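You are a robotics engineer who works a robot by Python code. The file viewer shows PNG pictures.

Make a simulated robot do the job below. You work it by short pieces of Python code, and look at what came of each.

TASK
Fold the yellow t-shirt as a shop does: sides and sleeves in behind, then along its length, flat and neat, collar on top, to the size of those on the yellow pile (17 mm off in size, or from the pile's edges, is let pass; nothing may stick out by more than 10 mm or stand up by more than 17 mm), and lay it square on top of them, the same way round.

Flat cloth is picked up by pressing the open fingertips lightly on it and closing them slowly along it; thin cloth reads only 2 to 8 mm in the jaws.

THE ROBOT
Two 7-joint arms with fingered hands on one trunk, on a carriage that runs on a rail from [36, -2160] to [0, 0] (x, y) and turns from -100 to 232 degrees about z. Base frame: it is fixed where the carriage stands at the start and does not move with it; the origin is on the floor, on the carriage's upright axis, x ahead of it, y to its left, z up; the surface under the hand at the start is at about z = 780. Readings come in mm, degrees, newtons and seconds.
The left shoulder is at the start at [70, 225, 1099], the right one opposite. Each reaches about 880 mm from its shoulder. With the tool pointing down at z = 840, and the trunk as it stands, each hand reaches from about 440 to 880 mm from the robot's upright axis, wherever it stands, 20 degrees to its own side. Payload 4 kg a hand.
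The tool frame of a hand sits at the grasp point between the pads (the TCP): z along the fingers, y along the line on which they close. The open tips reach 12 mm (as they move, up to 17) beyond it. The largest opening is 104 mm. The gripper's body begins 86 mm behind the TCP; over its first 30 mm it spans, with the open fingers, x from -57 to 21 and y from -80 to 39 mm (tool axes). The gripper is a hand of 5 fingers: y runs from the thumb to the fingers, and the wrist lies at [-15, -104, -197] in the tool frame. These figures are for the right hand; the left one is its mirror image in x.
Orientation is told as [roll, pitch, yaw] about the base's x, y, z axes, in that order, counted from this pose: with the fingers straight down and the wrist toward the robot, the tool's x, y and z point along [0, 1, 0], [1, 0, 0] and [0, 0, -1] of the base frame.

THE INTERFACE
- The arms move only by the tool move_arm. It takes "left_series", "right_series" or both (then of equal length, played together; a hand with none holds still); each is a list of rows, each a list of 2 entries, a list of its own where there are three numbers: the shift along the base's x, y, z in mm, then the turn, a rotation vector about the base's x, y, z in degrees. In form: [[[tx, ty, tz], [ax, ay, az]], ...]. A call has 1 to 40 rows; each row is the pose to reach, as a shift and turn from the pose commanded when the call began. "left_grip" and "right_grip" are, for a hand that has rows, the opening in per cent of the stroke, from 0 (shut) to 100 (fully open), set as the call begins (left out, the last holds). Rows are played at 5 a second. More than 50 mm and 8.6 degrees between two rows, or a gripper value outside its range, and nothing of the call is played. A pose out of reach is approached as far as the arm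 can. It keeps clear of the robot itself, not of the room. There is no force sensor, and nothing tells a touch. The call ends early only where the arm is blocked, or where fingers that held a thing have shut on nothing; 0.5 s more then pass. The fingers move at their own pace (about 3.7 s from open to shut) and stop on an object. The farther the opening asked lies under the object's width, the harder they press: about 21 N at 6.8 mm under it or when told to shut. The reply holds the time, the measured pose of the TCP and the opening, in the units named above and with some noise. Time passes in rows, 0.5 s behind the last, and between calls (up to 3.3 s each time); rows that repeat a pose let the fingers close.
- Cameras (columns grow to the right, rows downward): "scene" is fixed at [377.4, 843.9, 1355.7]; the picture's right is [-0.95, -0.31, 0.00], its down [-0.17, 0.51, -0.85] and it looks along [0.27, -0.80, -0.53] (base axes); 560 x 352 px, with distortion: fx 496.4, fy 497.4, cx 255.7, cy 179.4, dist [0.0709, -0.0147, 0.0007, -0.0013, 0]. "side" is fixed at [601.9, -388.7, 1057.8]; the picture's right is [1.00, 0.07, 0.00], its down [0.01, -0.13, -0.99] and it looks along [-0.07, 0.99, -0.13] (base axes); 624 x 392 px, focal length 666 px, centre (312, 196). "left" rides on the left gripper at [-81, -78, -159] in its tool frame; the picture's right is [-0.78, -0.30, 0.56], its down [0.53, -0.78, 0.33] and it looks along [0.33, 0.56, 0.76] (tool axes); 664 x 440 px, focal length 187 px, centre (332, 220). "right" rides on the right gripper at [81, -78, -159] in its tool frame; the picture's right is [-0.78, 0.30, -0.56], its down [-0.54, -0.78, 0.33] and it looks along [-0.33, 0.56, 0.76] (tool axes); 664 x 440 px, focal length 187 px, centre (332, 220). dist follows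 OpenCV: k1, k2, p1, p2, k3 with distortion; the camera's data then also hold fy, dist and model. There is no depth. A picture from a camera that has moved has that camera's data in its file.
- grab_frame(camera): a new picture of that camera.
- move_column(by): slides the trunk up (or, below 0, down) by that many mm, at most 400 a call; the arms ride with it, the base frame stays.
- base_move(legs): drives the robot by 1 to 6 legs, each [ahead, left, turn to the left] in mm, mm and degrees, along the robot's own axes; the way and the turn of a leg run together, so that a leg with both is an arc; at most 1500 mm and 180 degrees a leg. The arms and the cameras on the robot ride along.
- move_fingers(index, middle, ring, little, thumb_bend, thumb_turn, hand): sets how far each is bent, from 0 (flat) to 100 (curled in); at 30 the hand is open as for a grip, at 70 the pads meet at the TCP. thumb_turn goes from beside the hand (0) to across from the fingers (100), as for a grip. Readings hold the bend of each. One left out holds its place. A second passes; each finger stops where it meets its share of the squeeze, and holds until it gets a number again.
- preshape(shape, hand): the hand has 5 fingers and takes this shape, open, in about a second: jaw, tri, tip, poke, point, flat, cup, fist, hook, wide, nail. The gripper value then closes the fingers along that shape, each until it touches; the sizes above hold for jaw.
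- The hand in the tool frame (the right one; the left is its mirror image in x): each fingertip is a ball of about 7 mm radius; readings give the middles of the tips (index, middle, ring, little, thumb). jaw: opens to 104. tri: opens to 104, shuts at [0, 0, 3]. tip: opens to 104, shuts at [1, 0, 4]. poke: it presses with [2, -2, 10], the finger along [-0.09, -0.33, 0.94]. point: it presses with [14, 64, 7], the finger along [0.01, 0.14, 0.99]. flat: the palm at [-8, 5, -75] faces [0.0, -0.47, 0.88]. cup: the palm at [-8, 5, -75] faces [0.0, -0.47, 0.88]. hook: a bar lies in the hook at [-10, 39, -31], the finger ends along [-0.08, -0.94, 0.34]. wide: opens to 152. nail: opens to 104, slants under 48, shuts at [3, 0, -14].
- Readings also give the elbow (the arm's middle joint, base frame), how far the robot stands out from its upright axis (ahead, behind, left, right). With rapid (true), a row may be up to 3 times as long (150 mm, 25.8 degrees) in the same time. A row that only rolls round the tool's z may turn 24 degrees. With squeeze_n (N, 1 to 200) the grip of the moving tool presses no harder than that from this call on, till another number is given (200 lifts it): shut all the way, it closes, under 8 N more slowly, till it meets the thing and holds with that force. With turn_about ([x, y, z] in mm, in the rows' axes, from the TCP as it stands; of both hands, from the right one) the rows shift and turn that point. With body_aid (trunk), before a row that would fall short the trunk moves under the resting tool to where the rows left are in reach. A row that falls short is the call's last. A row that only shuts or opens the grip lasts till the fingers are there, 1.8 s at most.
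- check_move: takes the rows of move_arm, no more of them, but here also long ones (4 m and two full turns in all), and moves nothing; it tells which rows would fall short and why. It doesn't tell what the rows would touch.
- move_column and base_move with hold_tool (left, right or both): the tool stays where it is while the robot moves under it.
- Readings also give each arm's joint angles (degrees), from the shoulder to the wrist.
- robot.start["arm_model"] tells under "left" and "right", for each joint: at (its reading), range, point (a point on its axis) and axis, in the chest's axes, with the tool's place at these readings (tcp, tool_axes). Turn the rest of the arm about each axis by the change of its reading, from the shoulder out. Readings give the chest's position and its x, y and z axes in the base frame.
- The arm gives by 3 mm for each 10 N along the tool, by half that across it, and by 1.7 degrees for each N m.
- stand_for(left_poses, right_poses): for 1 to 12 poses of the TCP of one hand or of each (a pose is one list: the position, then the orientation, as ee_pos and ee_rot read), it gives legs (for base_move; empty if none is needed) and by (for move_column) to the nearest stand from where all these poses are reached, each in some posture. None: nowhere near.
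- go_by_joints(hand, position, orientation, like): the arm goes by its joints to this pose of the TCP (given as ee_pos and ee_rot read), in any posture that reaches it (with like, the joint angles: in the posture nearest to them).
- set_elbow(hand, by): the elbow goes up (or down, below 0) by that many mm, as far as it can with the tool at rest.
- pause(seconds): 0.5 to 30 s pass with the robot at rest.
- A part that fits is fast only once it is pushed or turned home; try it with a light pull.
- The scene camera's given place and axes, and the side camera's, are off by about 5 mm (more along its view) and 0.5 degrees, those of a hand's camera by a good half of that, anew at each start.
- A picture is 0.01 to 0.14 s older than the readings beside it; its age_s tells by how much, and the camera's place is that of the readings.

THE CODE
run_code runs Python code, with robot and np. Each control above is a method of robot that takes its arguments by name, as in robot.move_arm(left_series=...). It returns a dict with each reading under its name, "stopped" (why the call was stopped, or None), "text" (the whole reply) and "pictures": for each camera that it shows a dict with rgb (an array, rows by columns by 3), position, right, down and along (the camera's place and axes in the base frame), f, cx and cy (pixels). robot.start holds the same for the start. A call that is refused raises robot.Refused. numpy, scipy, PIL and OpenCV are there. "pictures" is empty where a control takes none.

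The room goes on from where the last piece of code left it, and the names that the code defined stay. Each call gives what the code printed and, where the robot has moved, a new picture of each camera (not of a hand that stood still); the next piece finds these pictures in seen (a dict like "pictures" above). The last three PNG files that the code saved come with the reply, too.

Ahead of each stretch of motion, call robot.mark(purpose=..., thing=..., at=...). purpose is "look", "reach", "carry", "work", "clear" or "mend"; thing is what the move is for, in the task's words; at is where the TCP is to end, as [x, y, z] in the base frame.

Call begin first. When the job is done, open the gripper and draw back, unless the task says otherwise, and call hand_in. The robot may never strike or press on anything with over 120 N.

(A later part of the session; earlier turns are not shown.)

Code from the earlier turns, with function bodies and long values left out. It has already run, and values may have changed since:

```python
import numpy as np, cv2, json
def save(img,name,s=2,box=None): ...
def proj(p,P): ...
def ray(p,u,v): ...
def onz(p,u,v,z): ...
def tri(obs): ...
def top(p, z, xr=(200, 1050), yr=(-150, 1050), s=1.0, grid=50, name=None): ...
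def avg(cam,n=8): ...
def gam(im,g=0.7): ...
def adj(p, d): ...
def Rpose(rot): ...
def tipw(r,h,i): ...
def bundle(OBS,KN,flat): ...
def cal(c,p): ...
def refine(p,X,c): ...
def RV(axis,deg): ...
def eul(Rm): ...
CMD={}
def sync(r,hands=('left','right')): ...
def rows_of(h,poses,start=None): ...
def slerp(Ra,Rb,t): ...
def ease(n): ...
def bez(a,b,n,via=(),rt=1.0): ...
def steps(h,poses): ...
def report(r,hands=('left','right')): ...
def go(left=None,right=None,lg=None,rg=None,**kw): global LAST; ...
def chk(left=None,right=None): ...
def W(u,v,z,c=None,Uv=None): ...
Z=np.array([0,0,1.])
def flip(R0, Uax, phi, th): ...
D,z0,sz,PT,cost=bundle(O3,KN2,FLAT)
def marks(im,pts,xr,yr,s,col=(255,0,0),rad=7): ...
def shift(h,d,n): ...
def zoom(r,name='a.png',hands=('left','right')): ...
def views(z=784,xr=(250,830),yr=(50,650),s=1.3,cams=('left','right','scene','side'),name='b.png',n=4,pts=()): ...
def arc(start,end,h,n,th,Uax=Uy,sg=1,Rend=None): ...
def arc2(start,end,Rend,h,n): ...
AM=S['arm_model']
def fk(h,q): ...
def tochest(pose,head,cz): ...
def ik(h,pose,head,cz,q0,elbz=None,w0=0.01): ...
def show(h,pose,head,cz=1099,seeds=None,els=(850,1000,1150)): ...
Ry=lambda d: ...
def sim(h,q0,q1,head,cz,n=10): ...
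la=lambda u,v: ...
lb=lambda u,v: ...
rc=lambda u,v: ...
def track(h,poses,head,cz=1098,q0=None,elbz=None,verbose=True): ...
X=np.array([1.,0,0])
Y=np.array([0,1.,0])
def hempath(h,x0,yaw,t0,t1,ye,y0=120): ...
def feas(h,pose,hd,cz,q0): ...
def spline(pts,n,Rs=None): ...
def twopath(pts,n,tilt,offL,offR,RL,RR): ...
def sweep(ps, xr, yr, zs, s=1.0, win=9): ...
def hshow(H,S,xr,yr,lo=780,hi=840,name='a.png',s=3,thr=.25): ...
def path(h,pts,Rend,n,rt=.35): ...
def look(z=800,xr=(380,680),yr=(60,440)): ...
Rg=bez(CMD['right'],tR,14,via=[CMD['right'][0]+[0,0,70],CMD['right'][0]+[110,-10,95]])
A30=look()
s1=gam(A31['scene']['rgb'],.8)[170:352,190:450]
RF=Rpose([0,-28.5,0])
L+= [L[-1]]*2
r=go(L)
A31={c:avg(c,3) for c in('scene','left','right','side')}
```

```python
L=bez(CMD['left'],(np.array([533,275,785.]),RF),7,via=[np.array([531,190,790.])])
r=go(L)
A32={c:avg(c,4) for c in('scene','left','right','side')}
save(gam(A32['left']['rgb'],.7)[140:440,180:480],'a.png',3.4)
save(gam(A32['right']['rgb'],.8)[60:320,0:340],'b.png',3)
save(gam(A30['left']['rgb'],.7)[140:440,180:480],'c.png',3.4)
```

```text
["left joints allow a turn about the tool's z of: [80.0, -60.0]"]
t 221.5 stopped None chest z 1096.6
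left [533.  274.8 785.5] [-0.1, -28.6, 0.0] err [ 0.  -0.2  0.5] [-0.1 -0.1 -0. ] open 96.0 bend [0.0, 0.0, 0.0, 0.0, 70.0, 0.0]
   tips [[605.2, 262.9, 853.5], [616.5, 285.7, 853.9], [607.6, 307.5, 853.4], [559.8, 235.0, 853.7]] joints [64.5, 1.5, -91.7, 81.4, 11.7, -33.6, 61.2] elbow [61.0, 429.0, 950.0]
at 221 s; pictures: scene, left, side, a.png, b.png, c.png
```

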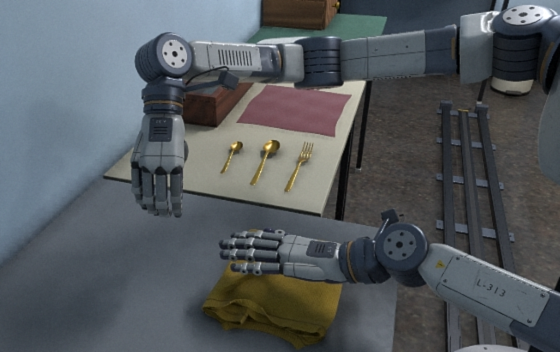

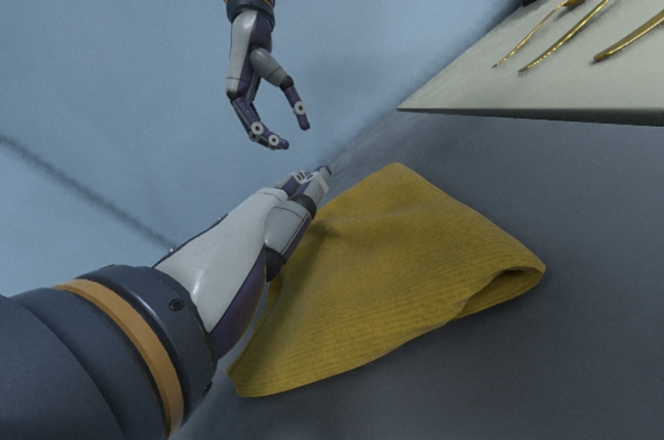

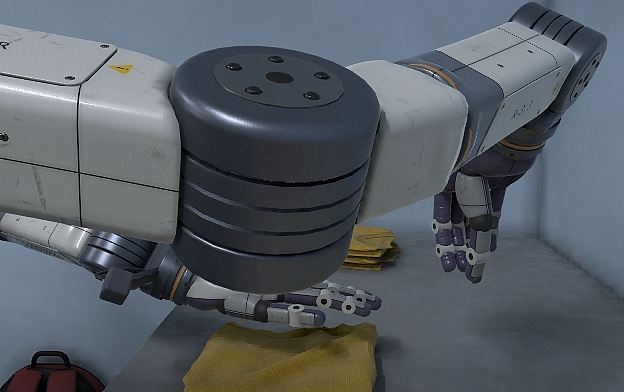

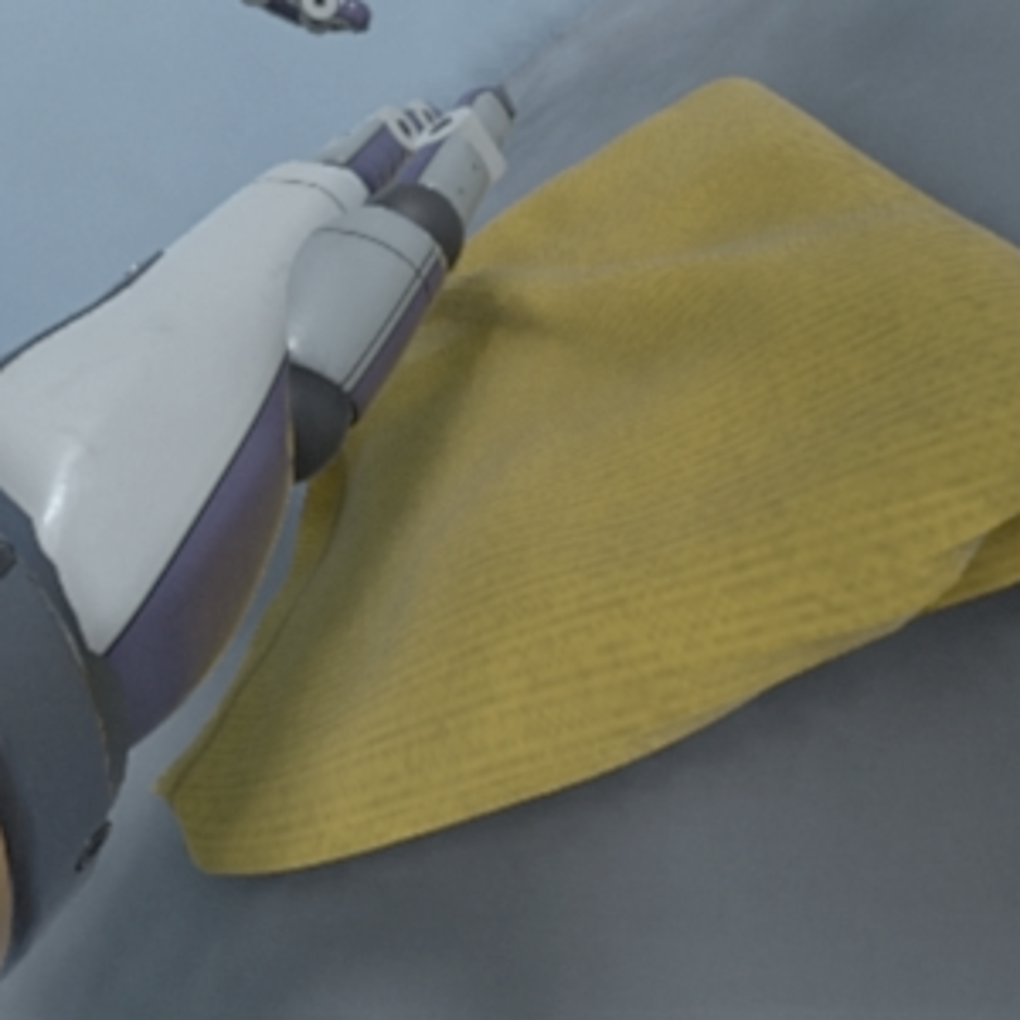

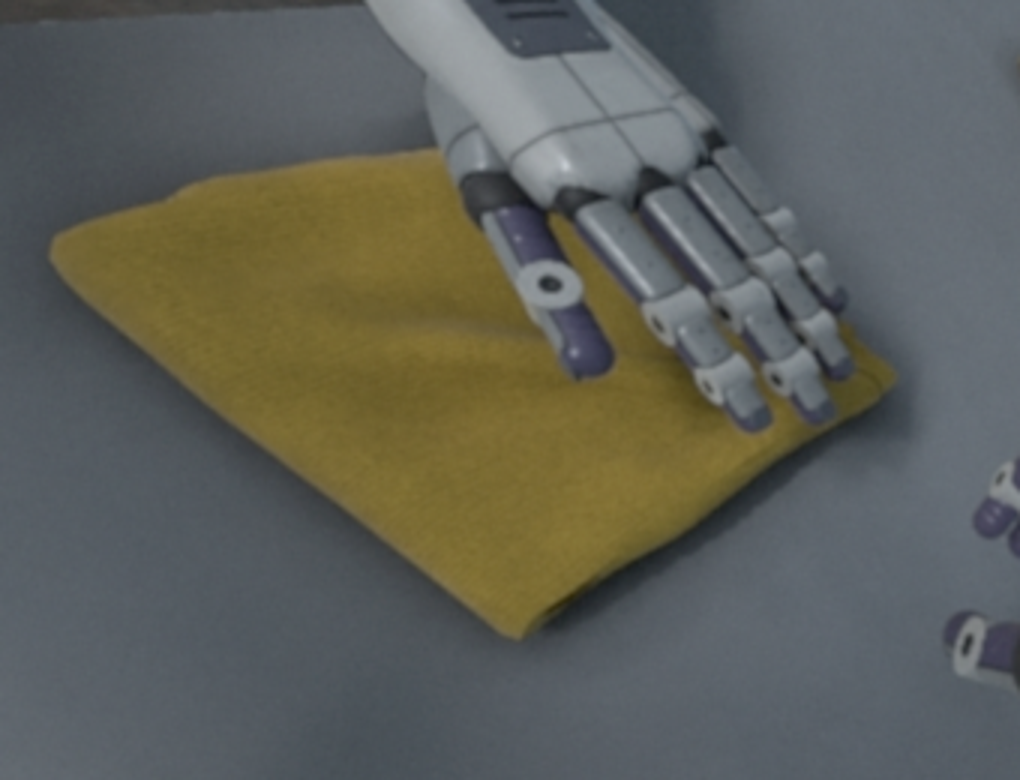

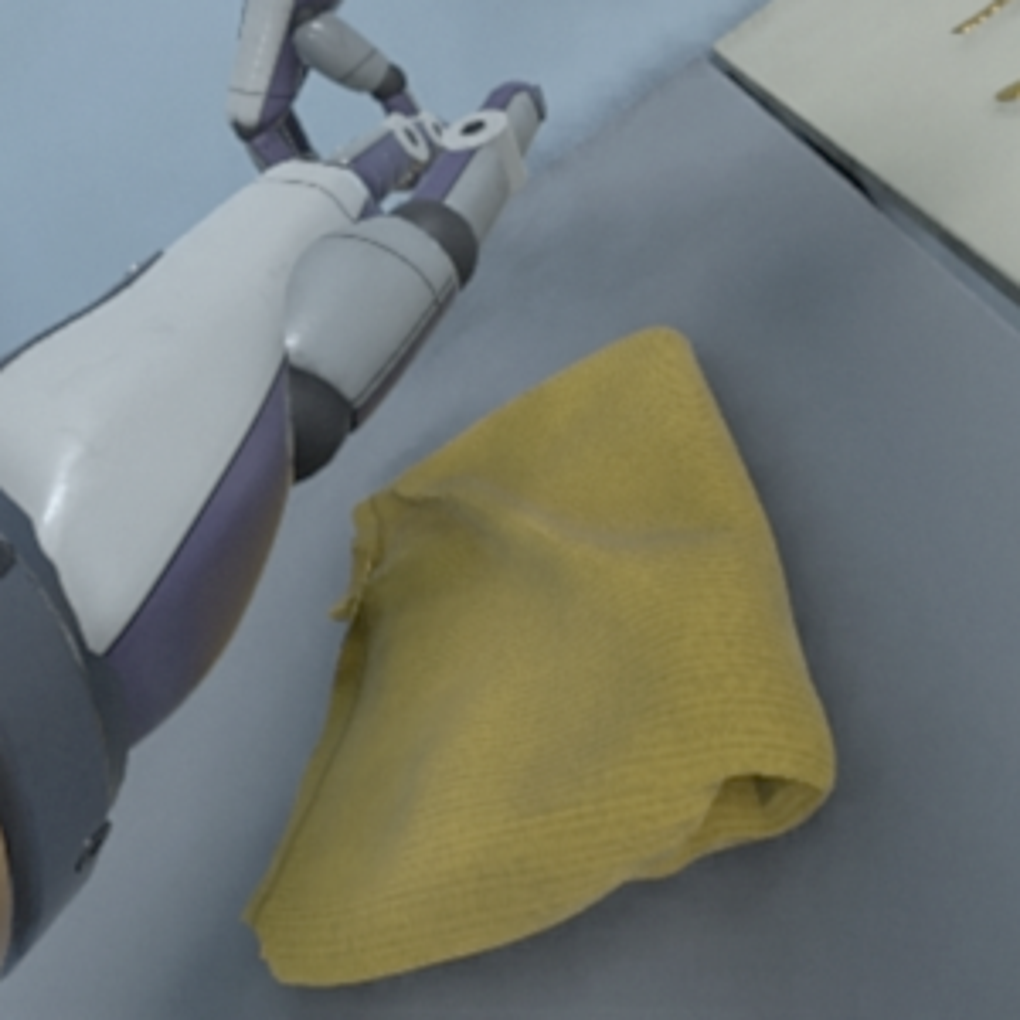

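```python
p1=np.array([531,262,729.5]); p2=np.array([531,328,728.5])
L=bez(CMD['left'],(p1,RF),5,via=[p1+Z*30]); L+=[L[-1]]*3
L+=bez(L[-1],(p2,RF),9,via=[p1+Z*60,p2+Z*60]); L+=[L[-1]]*3
L+=bez(L[-1],(np.array([520,325,850.]),RF),6,via=[p2+Z*60])
r=go(L)
A33=look()
save(np.hstack([gam(A33['right']['rgb'],.8),gam(A33['left']['rgb'],.8)]),'c.png',1.3)
```

```text
["left joints allow a turn about the tool's z of: [90.0, -90.0]"]
t 227.1 stopped None chest z 1096.8
left [519.9 324.6 849.7] [0.0, -28.6, 0.1] err [-0.1 -0.4 -0.3] [ 0.  -0.1  0.1] open 96.0 bend [1.0, 0.0, 0.0, 0.0, 70.0, 0.0]
   tips [[592.1, 312.8, 917.6], [603.4, 335.6, 918.1], [594.4, 357.4, 917.7], [547.8, 284.6, 918.3]] joints [75.3, 8.0, -93.0, 86.8, 23.8, -32.5, 59.3] elbow [43.0, 469.0, 1010.1]
at 227 s; pictures: scene, left, side, b.png, a.png, c.png
```

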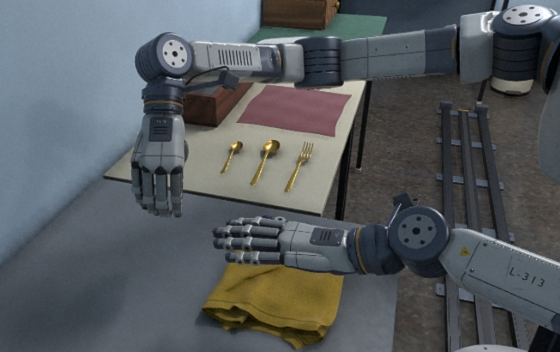

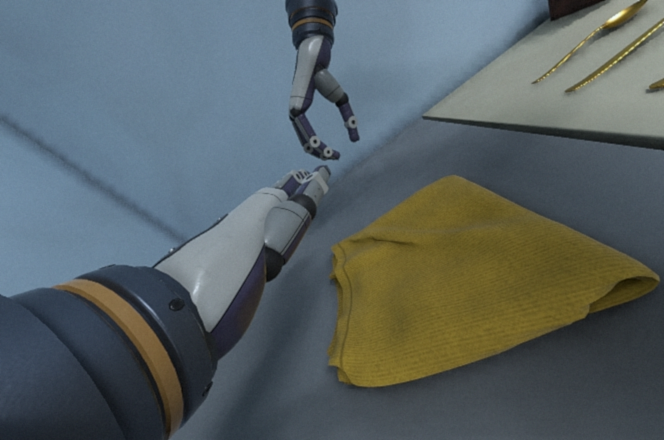

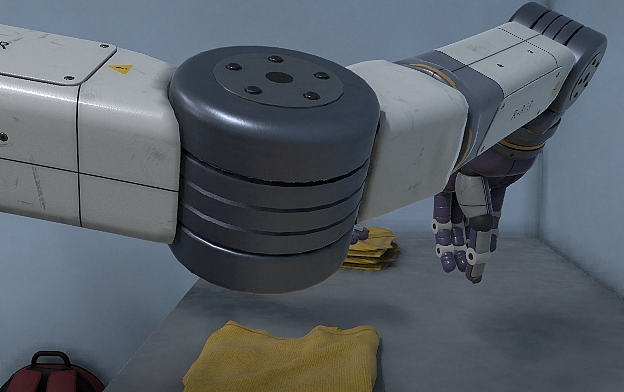

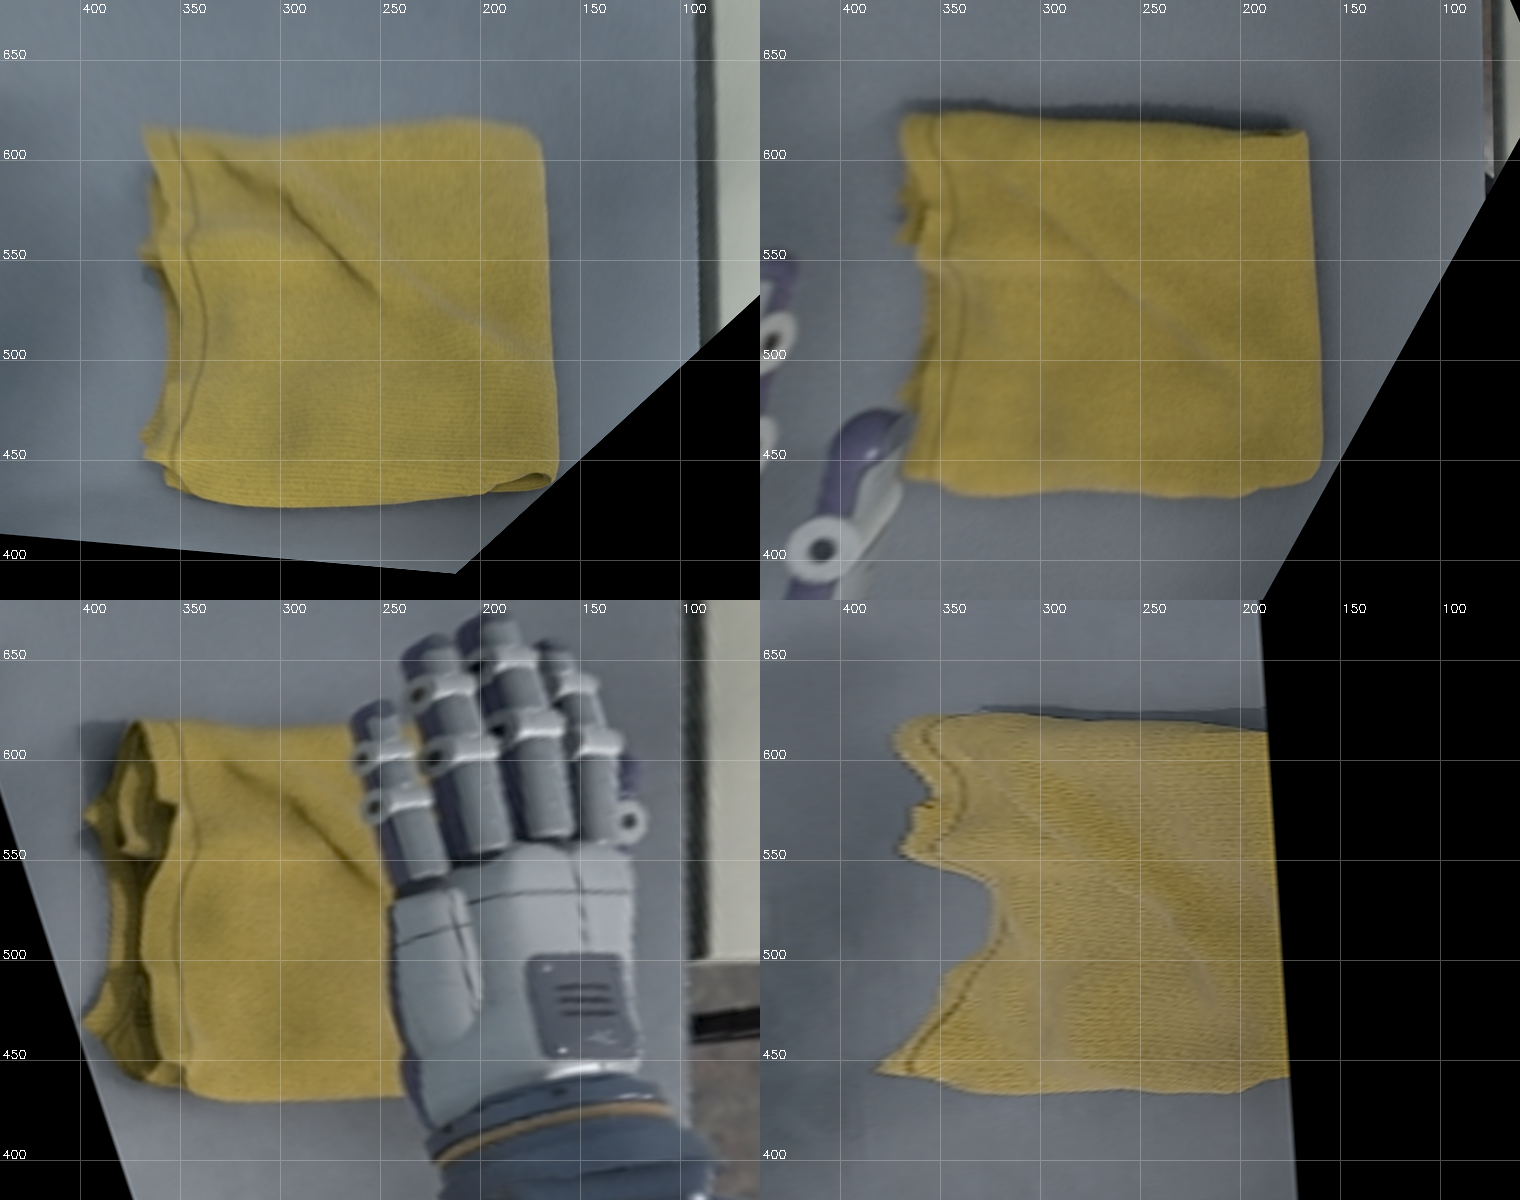

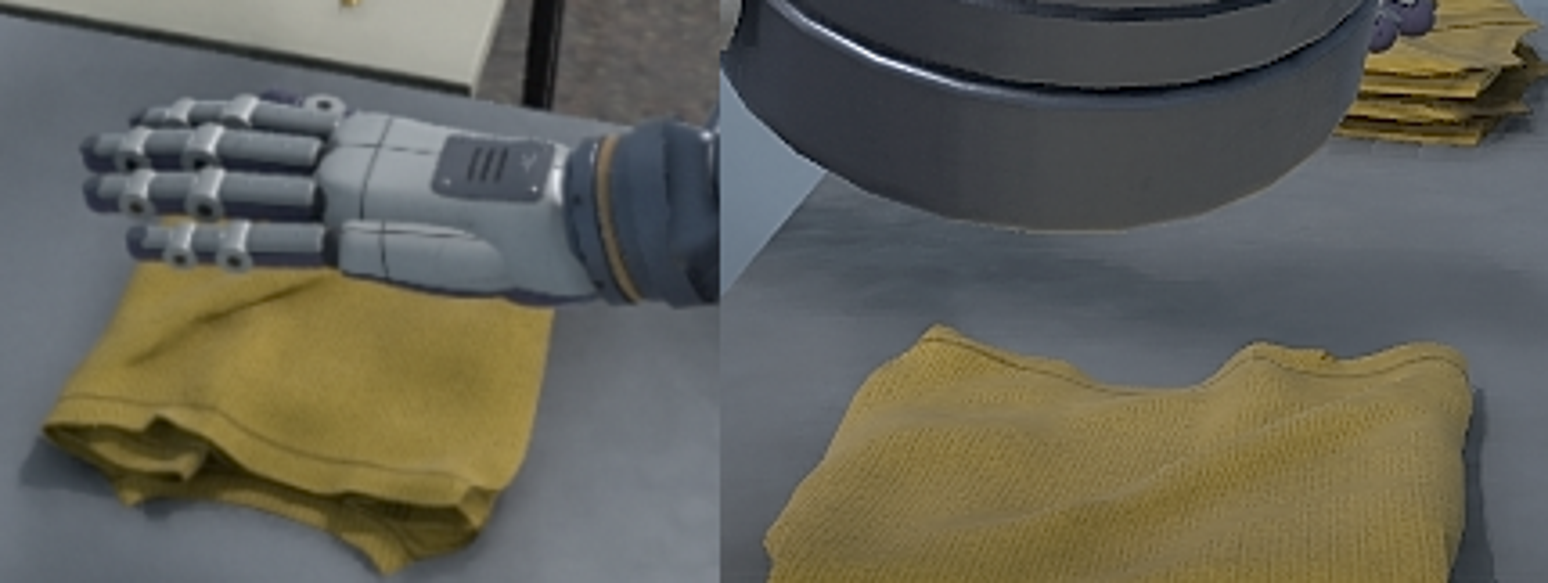

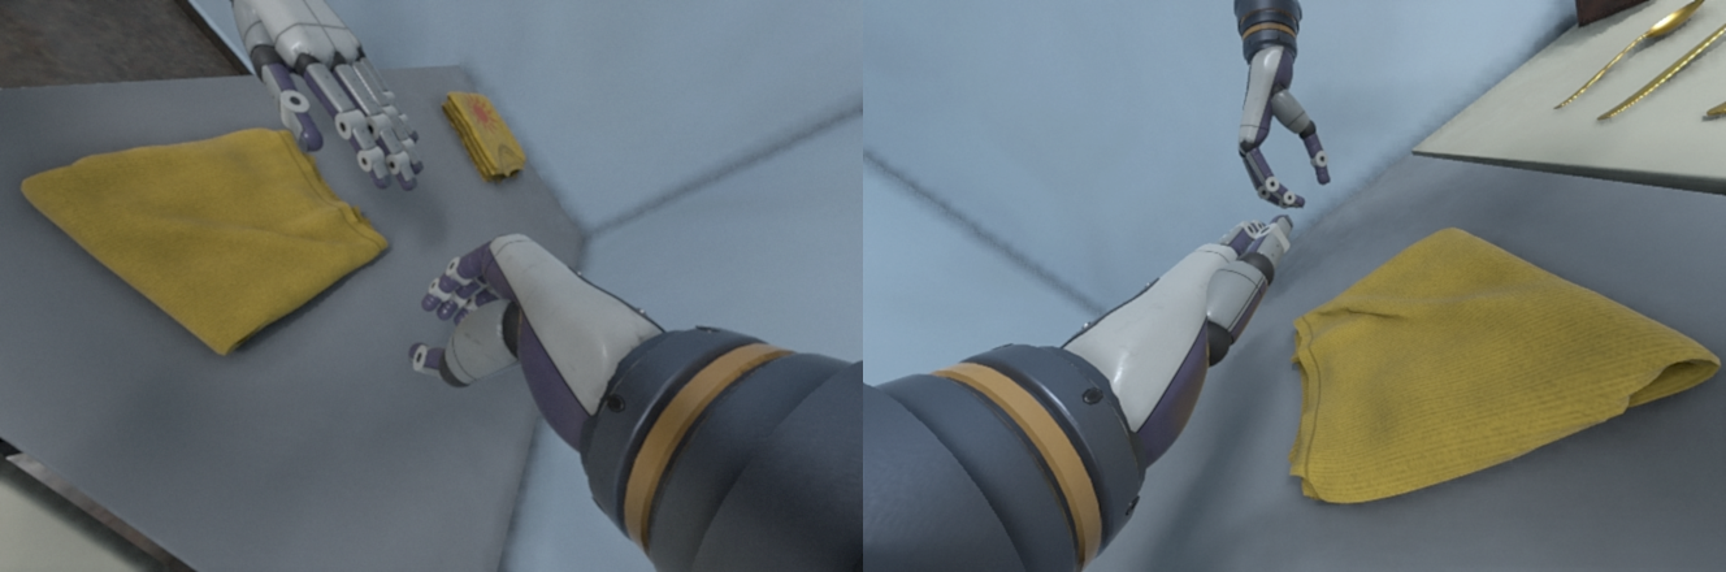

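```python
B={c:cal(c,avg(c,12)) for c in('left','right','scene','side')}
xr,yr=(410,640),(130,400)
H,S=sweep([B['left'],B['right'],B['scene']],xr,yr,np.arange(780,835,1.0),s=1.5,win=18)
hshow(H,S,xr,yr,thr=.15)
save(gam(B['left']['rgb'],.7)[160:400,320:664],'b.png',4)
save(gam(B['right']['rgb'],.7)[80:290,0:320],'c.png',4)
```

```text
at 227 s; pictures: a.png, b.png, c.png
```

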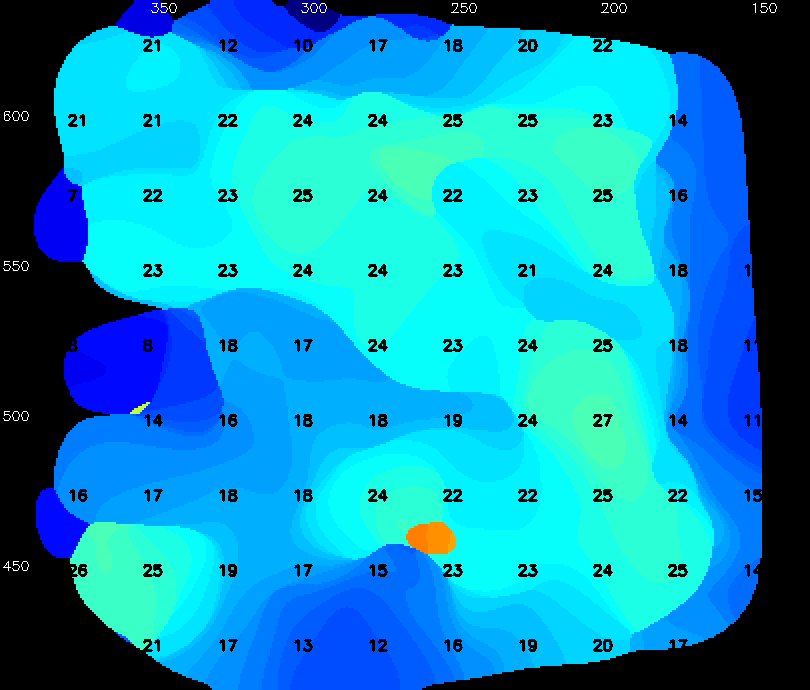

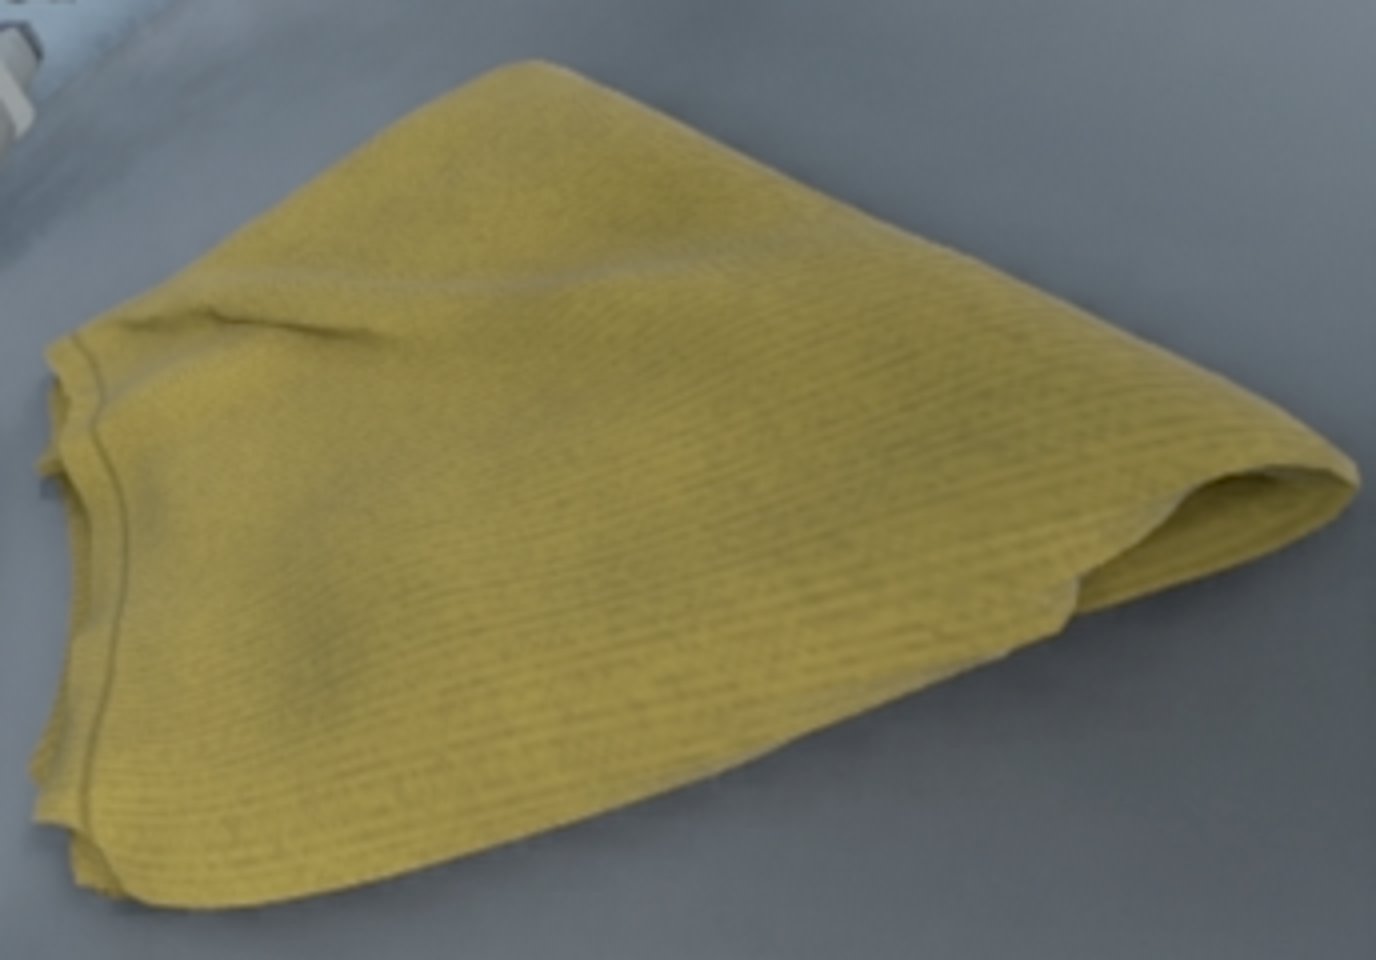

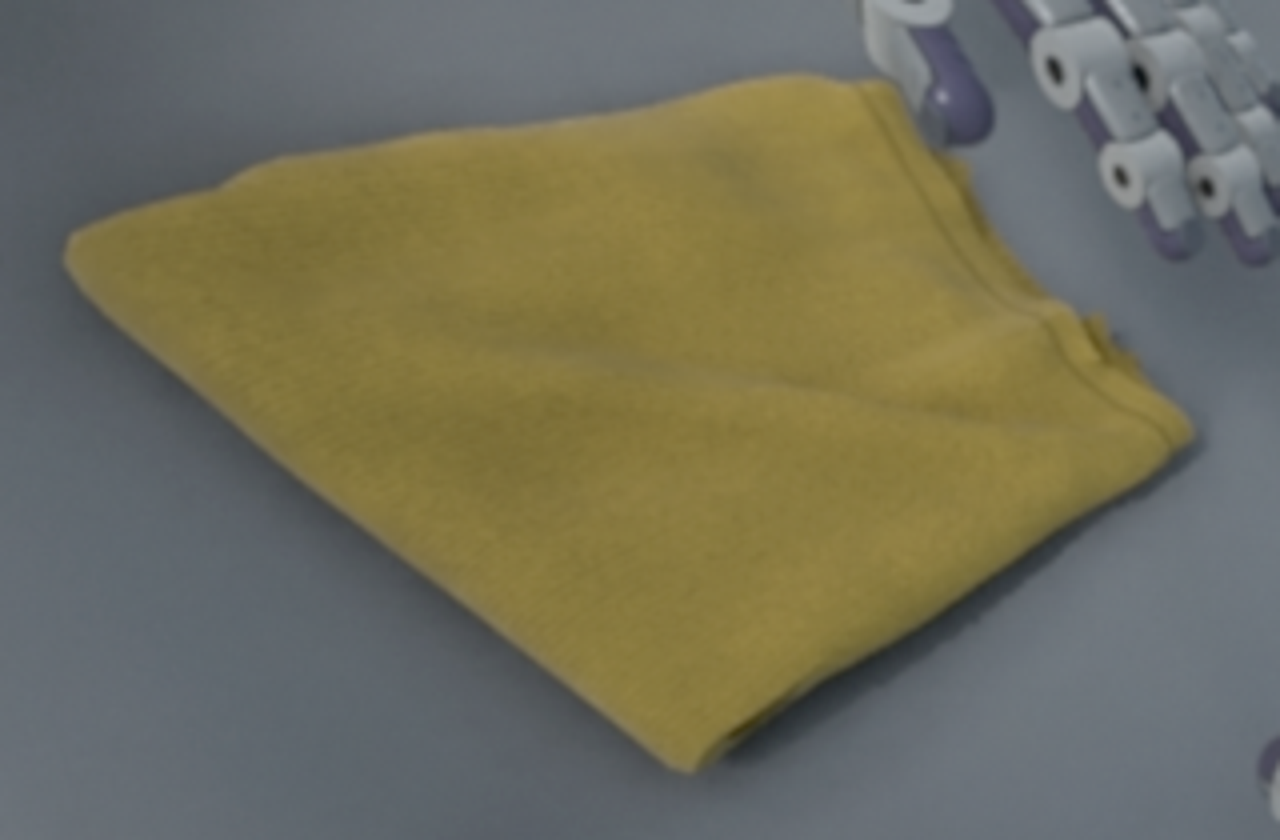

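```python
AX=-8.5; av=np.array([np.cos(np.radians(AX)),np.sin(np.radians(AX)),0]); bv=np.array([-av[1],av[0],0])
def Rpick(dl,p): return RV(Z,-dl)@RV(X,p)@Rpose([0,0,-90])
def Rhang(dl,th,psi): return RV(Z,psi)@RV(X,-th)@RV(Y,-dl)@Rpose([0,0,-90])
def ab(a,b,z): return av*a+bv*b+Z*z
dl=33
def seeds(h,pose,hd,cz,n=40):
    rg=np.array(AM[h]['range']); rs=np.random.RandomState(0); out=[]
    for i in range(n):
        q0=rg[:,0]+rs.rand(7)*(rg[:,1]-rg[:,0]); q,e,el=ik(h,pose,hd,cz,q0,None,w0=0.001)
        m=np.minimum(q-rg[:,0],rg[:,1]-q).min()
        if e<0.5: out.append((m,q,el))
    out.sort(key=lambda t:-t[0]); return out
for nm,pose,hds,czs in (('pick',(np.array([452,58,790.]),Rpick(dl,45)),(-10,15,35),(1098,)),
   ('start',(ab(540,889,1020),Rhang(dl,30,81.5)),(-20,-5),(1098,1180)),
   ('end',(ab(338,889,835),Rhang(dl,50,81.5)),(-20,-5),(1098,))):
  for hd in hds:
    for cz in czs:
      o=seeds('left',pose,hd,cz,24); print(nm,hd,cz,len(o))
      for sg in (1,-1):
        oo=[t for t in o if np.sign(t[1][5])==sg]
        for m,q,el in oo[:2]: print('    ',int(m),q.round().astype(int),el.round().astype(int))
```

```text
pick -10 1098 4
     20 [  86   30 -103  113 -103   85  152] [ 433  308 1073]
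     18 [  73   31  -88  113 -110   96  149] [ 420  315 1013]
     4 [  57   28  -69  113   59 -110  -38] [392 306 936]
pick 15 1098 6
     11 [ 108  -11 -125   91  -75   59  135] [ 338  240 1189]
     11 [  66   -1  -82   91 -120  103  129] [318 293 965]
     12 [  67   -1  -82   91   61 -103  -51] [319 294 968]
     9 [ 112  -14 -129   91  110  -54  -47] [ 332  222 1208]
pick 35 1098 0
start -20 1098 20
     35 [ 50  98 -61  37 -25  25  93] [ 243  512 1125]
     35 [ 64  97 -68  37 -35  26  97] [ 242  513 1115]
     35 [  99   60   90   37  -28  -60 -111] [ 387  424 1122]
     35 [ 110   61   97   37  -41  -57 -117] [ 380  427 1147]
start -20 1180 20
     33 [ -1  72  47  35 -90  37 100] [ 266  491 1088]
     33 [ 39  95 -72  35  23  23  61] [ 259  508 1191]
     33 [  95   63  113   35  -34  -55 -124] [ 378  434 1184]
     33 [  72   60   96   35   -5  -59 -111] [ 381  426 1131]
start -5 1098 20
     31 [ 104   74 -111   34  -35   23  101] [ 228  528 1119]
     31 [ 66  69 -31  34 -90  35 114] [ 241  521 1062]
     31 [  92   42   88   34  -22  -54 -105] [ 350  437 1109]
     31 [  91   42   86   34  -19  -55 -104] [ 350  437 1104]
start -5 1180 20
     29 [ 78  73 -88  32 -22  20  85] [ 234  526 1157]
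     29 [ 77  73 -85  32 -25  20  86] [ 233  526 1155]
     29 [  81   42   92   32  -11  -51 -111] [ 344  440 1141]
     29 [  77   42   85   32   -3  -52 -107] [ 342  441 1129]
end -20 1098 20
     30 [-35  48  75  41 -34  46  58] [122 478 921]
     27 [   3   51  119   41 -113   71   66] [238 446 898]
     39 [ -21   47   91   41  113  -54 -114] [159 460 894]
     39 [ -26   47   85   41  125  -51 -116] [143 466 902]
end -5 1098 20
     47 [ -9  50  53  49 -51  41  65] [ 94 488 891]
     47 [ 10  43  72  49 -88  55  72] [156 460 867]
     47 [  19   42   82   49   78  -62 -108] [189 451 871]
     47 [  18   42   82   49   78  -62 -108] [189 451 870]
at 227 s; pictures: none, as the robot has not moved
```

```python
robot.mark(purpose='reach',thing='folded yellow t-shirt (slide its fold edge over the table edge)',at=[531,200,730])
Rz=RV(Z,52.2)
tR=(Rz@np.array([370,-370,960.]),Rpose([0,0,52.2+65]))
tL=(np.array([531,200,800.]),RF)
L=bez(CMD['left'],tL,10); Rg=bez(CMD['right'],tR,10,via=[CMD['right'][0]+[0,-60,60]])
print(steps('left',L),steps('right',Rg),tR[0])
o=track('right',Rg[::3],52.2)
o=track('left',[tL]*5,list(np.linspace(52.2,-10,5)))
o=track('left',[(np.array([531,200,729.]),RF),(np.array([456,75,729.]),RF)],-10,q0=o[-1][0])
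c_=chk(L,Rg)
```

```text
(np.float64(16.7), np.float64(0.0)) (np.float64(40.9), np.float64(1.1)) [519.13296443  65.58174473 960.        ]
0 [704 257 907] hd 52 [ 69  53 -50  63  98 -81 -53] err 0.0 marg 33 5 el [ 555  -81 1034]
1 [679 209 937] hd 52 [ 67  62 -48  75 103 -84 -50] err 0.0 marg 31 5 el [ 553 -134 1044]
2 [603 132 956] hd 52 [ 61  81 -48  99 115 -78 -47] err 0.0 marg 37 5 el [ 524 -237 1078]
3 [519  66 960] hd 52 [ 62 101 -55 119 125 -69 -49] err 0.0 marg 24 3 el [ 464 -318 1130]
0 [531 200 800] hd 52 [ 64  -4 -93  86   7 -44  67] err 0.0 marg 18 1 el [ 87 404 949]
1 [531 200 800] hd 37 [ 62  13 -89  99   2 -53  72] err 0.0 marg 36 1 el [124 447 941]
2 [531 200 800] hd 21 [ 59  32 -86 112  -2 -61  78] err 0.0 marg 31 3 el [165 479 944]
3 [531 200 800] hd 6 [ 54  52 -84 124  -7 -67  86] err 0.0 marg 19 3 el [207 501 966]
4 [531 200 800] hd -10 [ 48  73 -85 134 -13 -71  99] err 0.0 marg 9 3 el [ 253  507 1019]
0 [531 200 729] hd -10 [ 42  67 -88 125 -23 -69 106] err 0.0 marg 19 3 el [260 493 987]
1 [456  75 729] hd -10 [ 37  45 -91 130 -28 -95  97] err 0.0 marg 14 3 el [298 407 895]
every row is in reach
left fingertips at the last pose, as now bent (base frame): [[603.0, 188.0, 868.0], [615.0, 211.0, 868.0], [606.0, 233.0, 868.0], [580.0, 255.0, 869.0], [559.0, 160.0, 869.0]]
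right fingertips at the last pose, as now bent (base frame): [[505.0, 80.0, 956.0], [519.0, 89.0, 956.0], [533.0, 96.0, 960.0], [546.0, 105.0, 972.0], [529.0, 46.0, 957.0]]
at 227 s; pictures: scene, side
```

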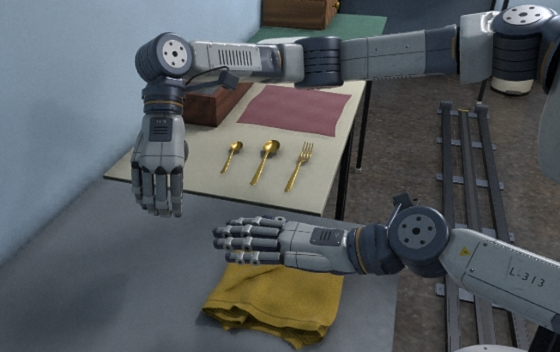

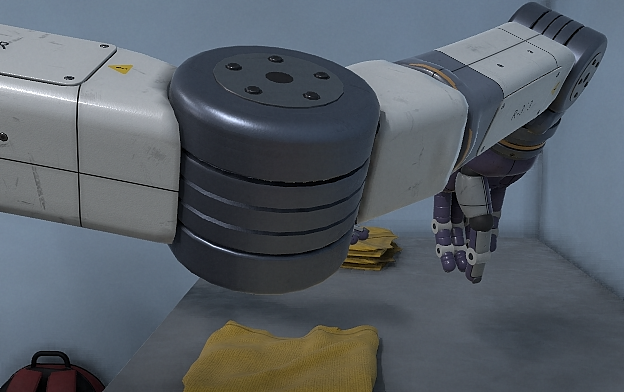

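```python
r=go(L,Rg)
r=robot.base_move(legs=[[0,0,-57]],hold_tool='left'); LAST=r; print(r['stopped'],r['robot x, y, heading']); sync(r); report(r)
A34=look()
```

```text
["left joints allow a turn about the tool's z of: [70.0, -40.0]", "right joints allow a turn about the tool's z of: [80.0, -70.0]"]
t 229.7 stopped None chest z 1097.1
left [531.4 199.5 800.1] [0.0, -28.6, 0.0] err [ 0.4 -0.5  0.1] [ 0.  -0.1  0. ] open 96.0 bend [1.0, 0.0, 0.0, 0.0, 70.0, 0.0]
   tips [[603.6, 187.6, 868.0], [614.9, 210.4, 868.5], [606.0, 232.2, 868.1], [557.9, 159.2, 868.4]] joints [63.9, -4.7, -93.3, 85.7, 7.3, -43.7, 66.6] elbow [87.0, 403.0, 948.0]
right [519.   66.1 959.9] [0.1, 0.1, 117.1] err [-0.1  0.5 -0.1] [-0.1  0.  -0.1] open 25.2 bend [59.0, 59.0, 60.0, 59.0, 60.0, 100.0]
   tips [[504.6, 81.7, 955.2], [518.8, 89.8, 956.2], [534.1, 96.8, 959.8], [528.9, 45.9, 957.5]] joints [54.9, 102.3, -48.8, 119.2, 127.0, -67.0, -50.1] elbow [463.0, -318.0, 1141.0]
None [3.8, 0.0, -5.0]
t 238.0 stopped None chest z 1098.2
left [531.4 199.  800.1] [-0.1, -28.7, 0.0] err [0. 0. 0.] [0. 0. 0.] open 96.0 bend [1.0, 0.0, 0.0, 0.0, 70.0, 0.0]
   tips [[603.5, 187.1, 868.2], [614.8, 209.9, 868.7], [605.9, 231.7, 868.2], [557.8, 158.8, 868.5]] joints [48.8, 65.0, -82.2, 130.9, -10.7, -69.8, 93.2] elbow [236.0, 507.0, 994.0]
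right [ 337.5 -399.7  960.2] [0.1, 0.1, 60.0] err [0. 0. 0.] [0. 0. 0.] open 25.2 bend [59.0, 59.0, 60.0, 59.0, 60.0, 100.0]
   tips [[342.8, -379.1, 955.5], [357.3, -386.6, 956.5], [371.5, -395.6, 960.1], [325.9, -419.0, 957.8]] joints [54.8, 102.3, -48.9, 119.1, 126.9, -66.9, -50.2] elbow [-15.1, -561.0, 1142.0]
at 238 s; pictures: scene, right, left, side, b.png, a.png
```

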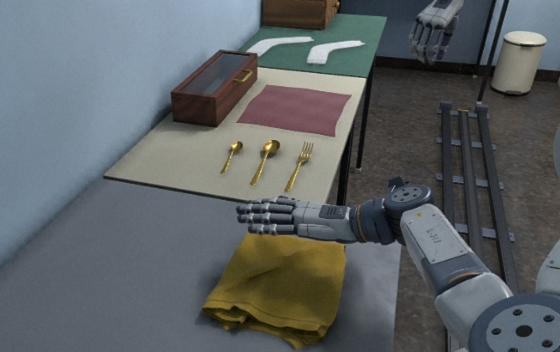

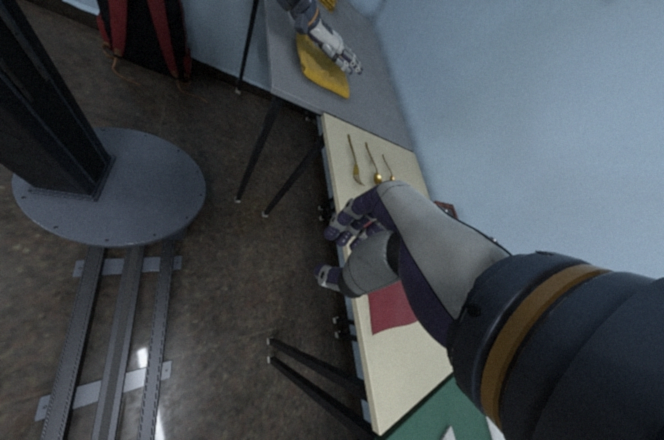

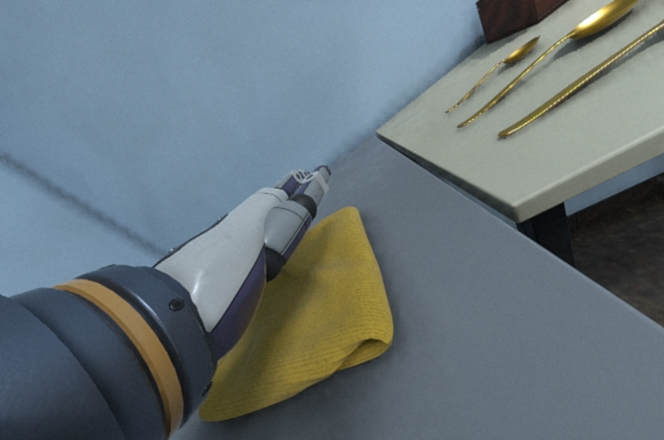

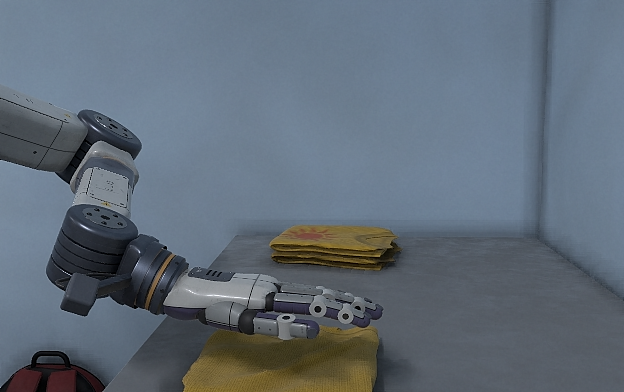

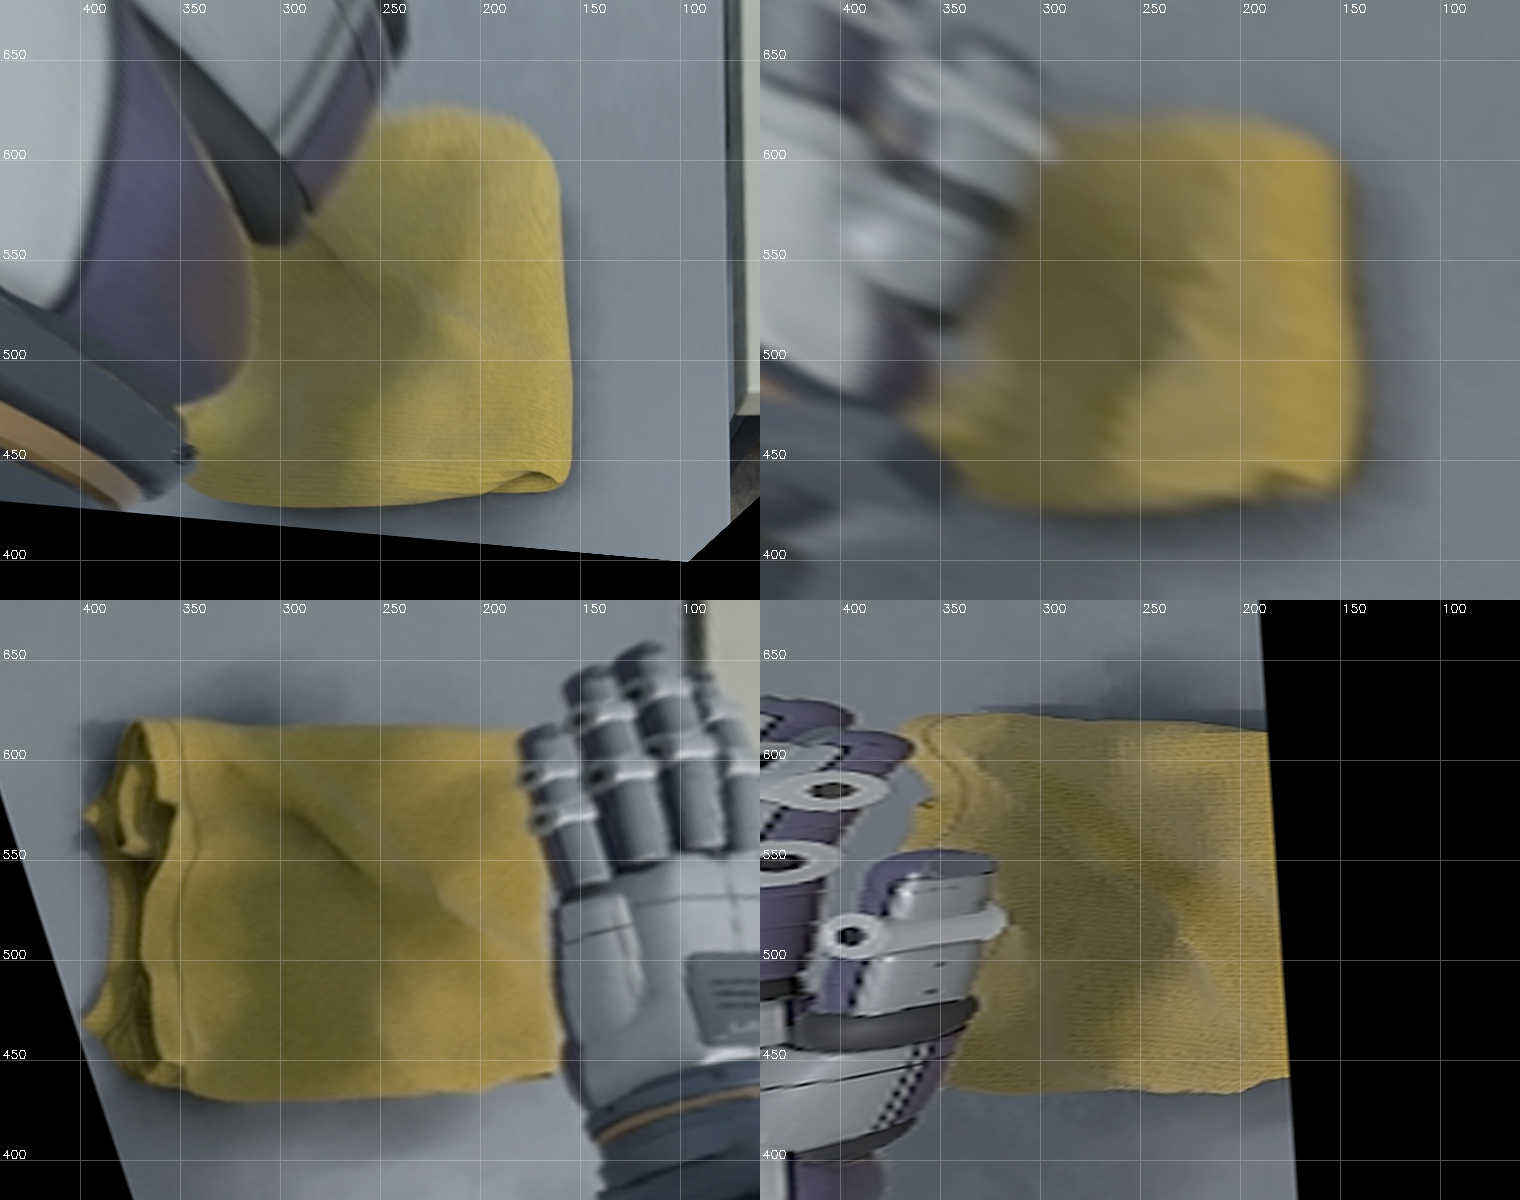

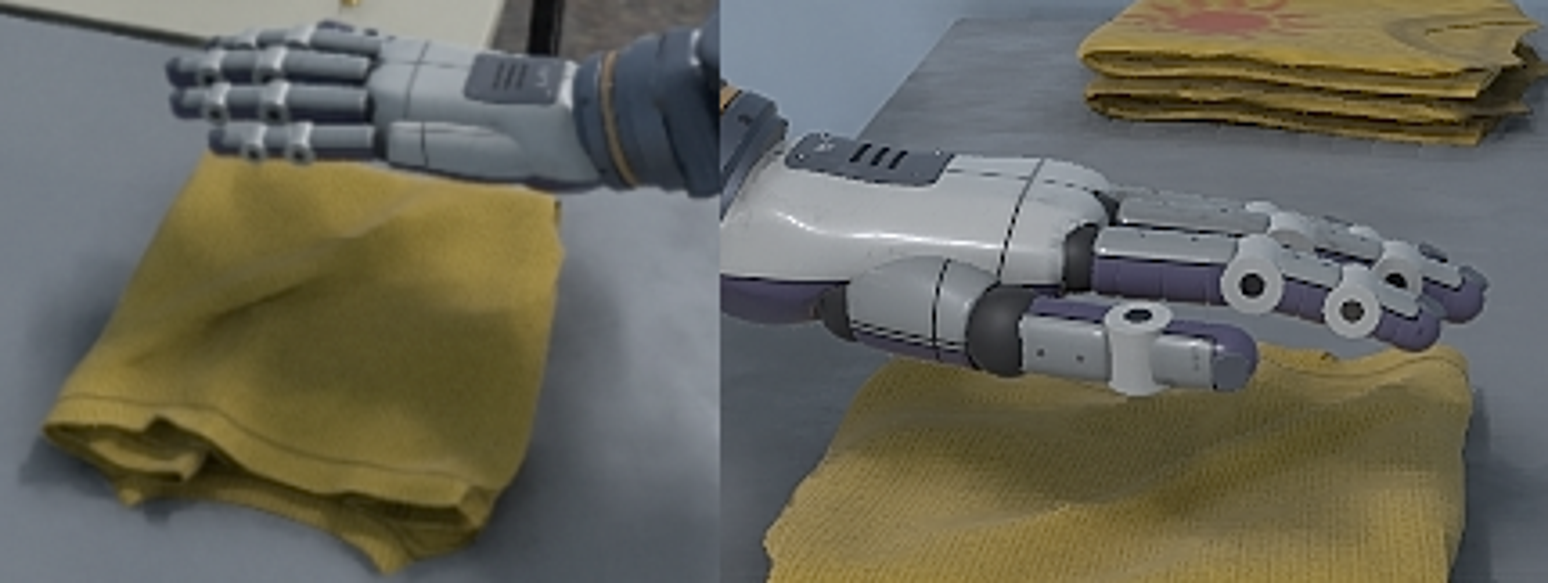

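```python
PILE_SIDE=avg('side',16)
A=views(780,(320,640),(-60,220),2.2,cams=('left','scene'))
save(gam(PILE_SIDE['rgb'],.8),'a.png',9,(255,210,415,285))
print({k:np.round(v,1) for k,v in PT.items() if k.startswith('p_')})
```

```text
{'p_cfar': array([674.3, 856.2, 811.4]), 'p_cnear': array([658.1, 753.3, 813.7]), 'p_foldfar': array([468.3, 912.5, 818.5]), 'p_foldnear': array([443. , 743.4, 816.9]), 'p_hemnear': array([636.2, 706. , 783.4]), 'p_shfar': array([652.6, 889.8, 822.1]), 'p_shnear': array([631.6, 721.7, 814.1])}
at 238 s; pictures: b.png, a.png
```

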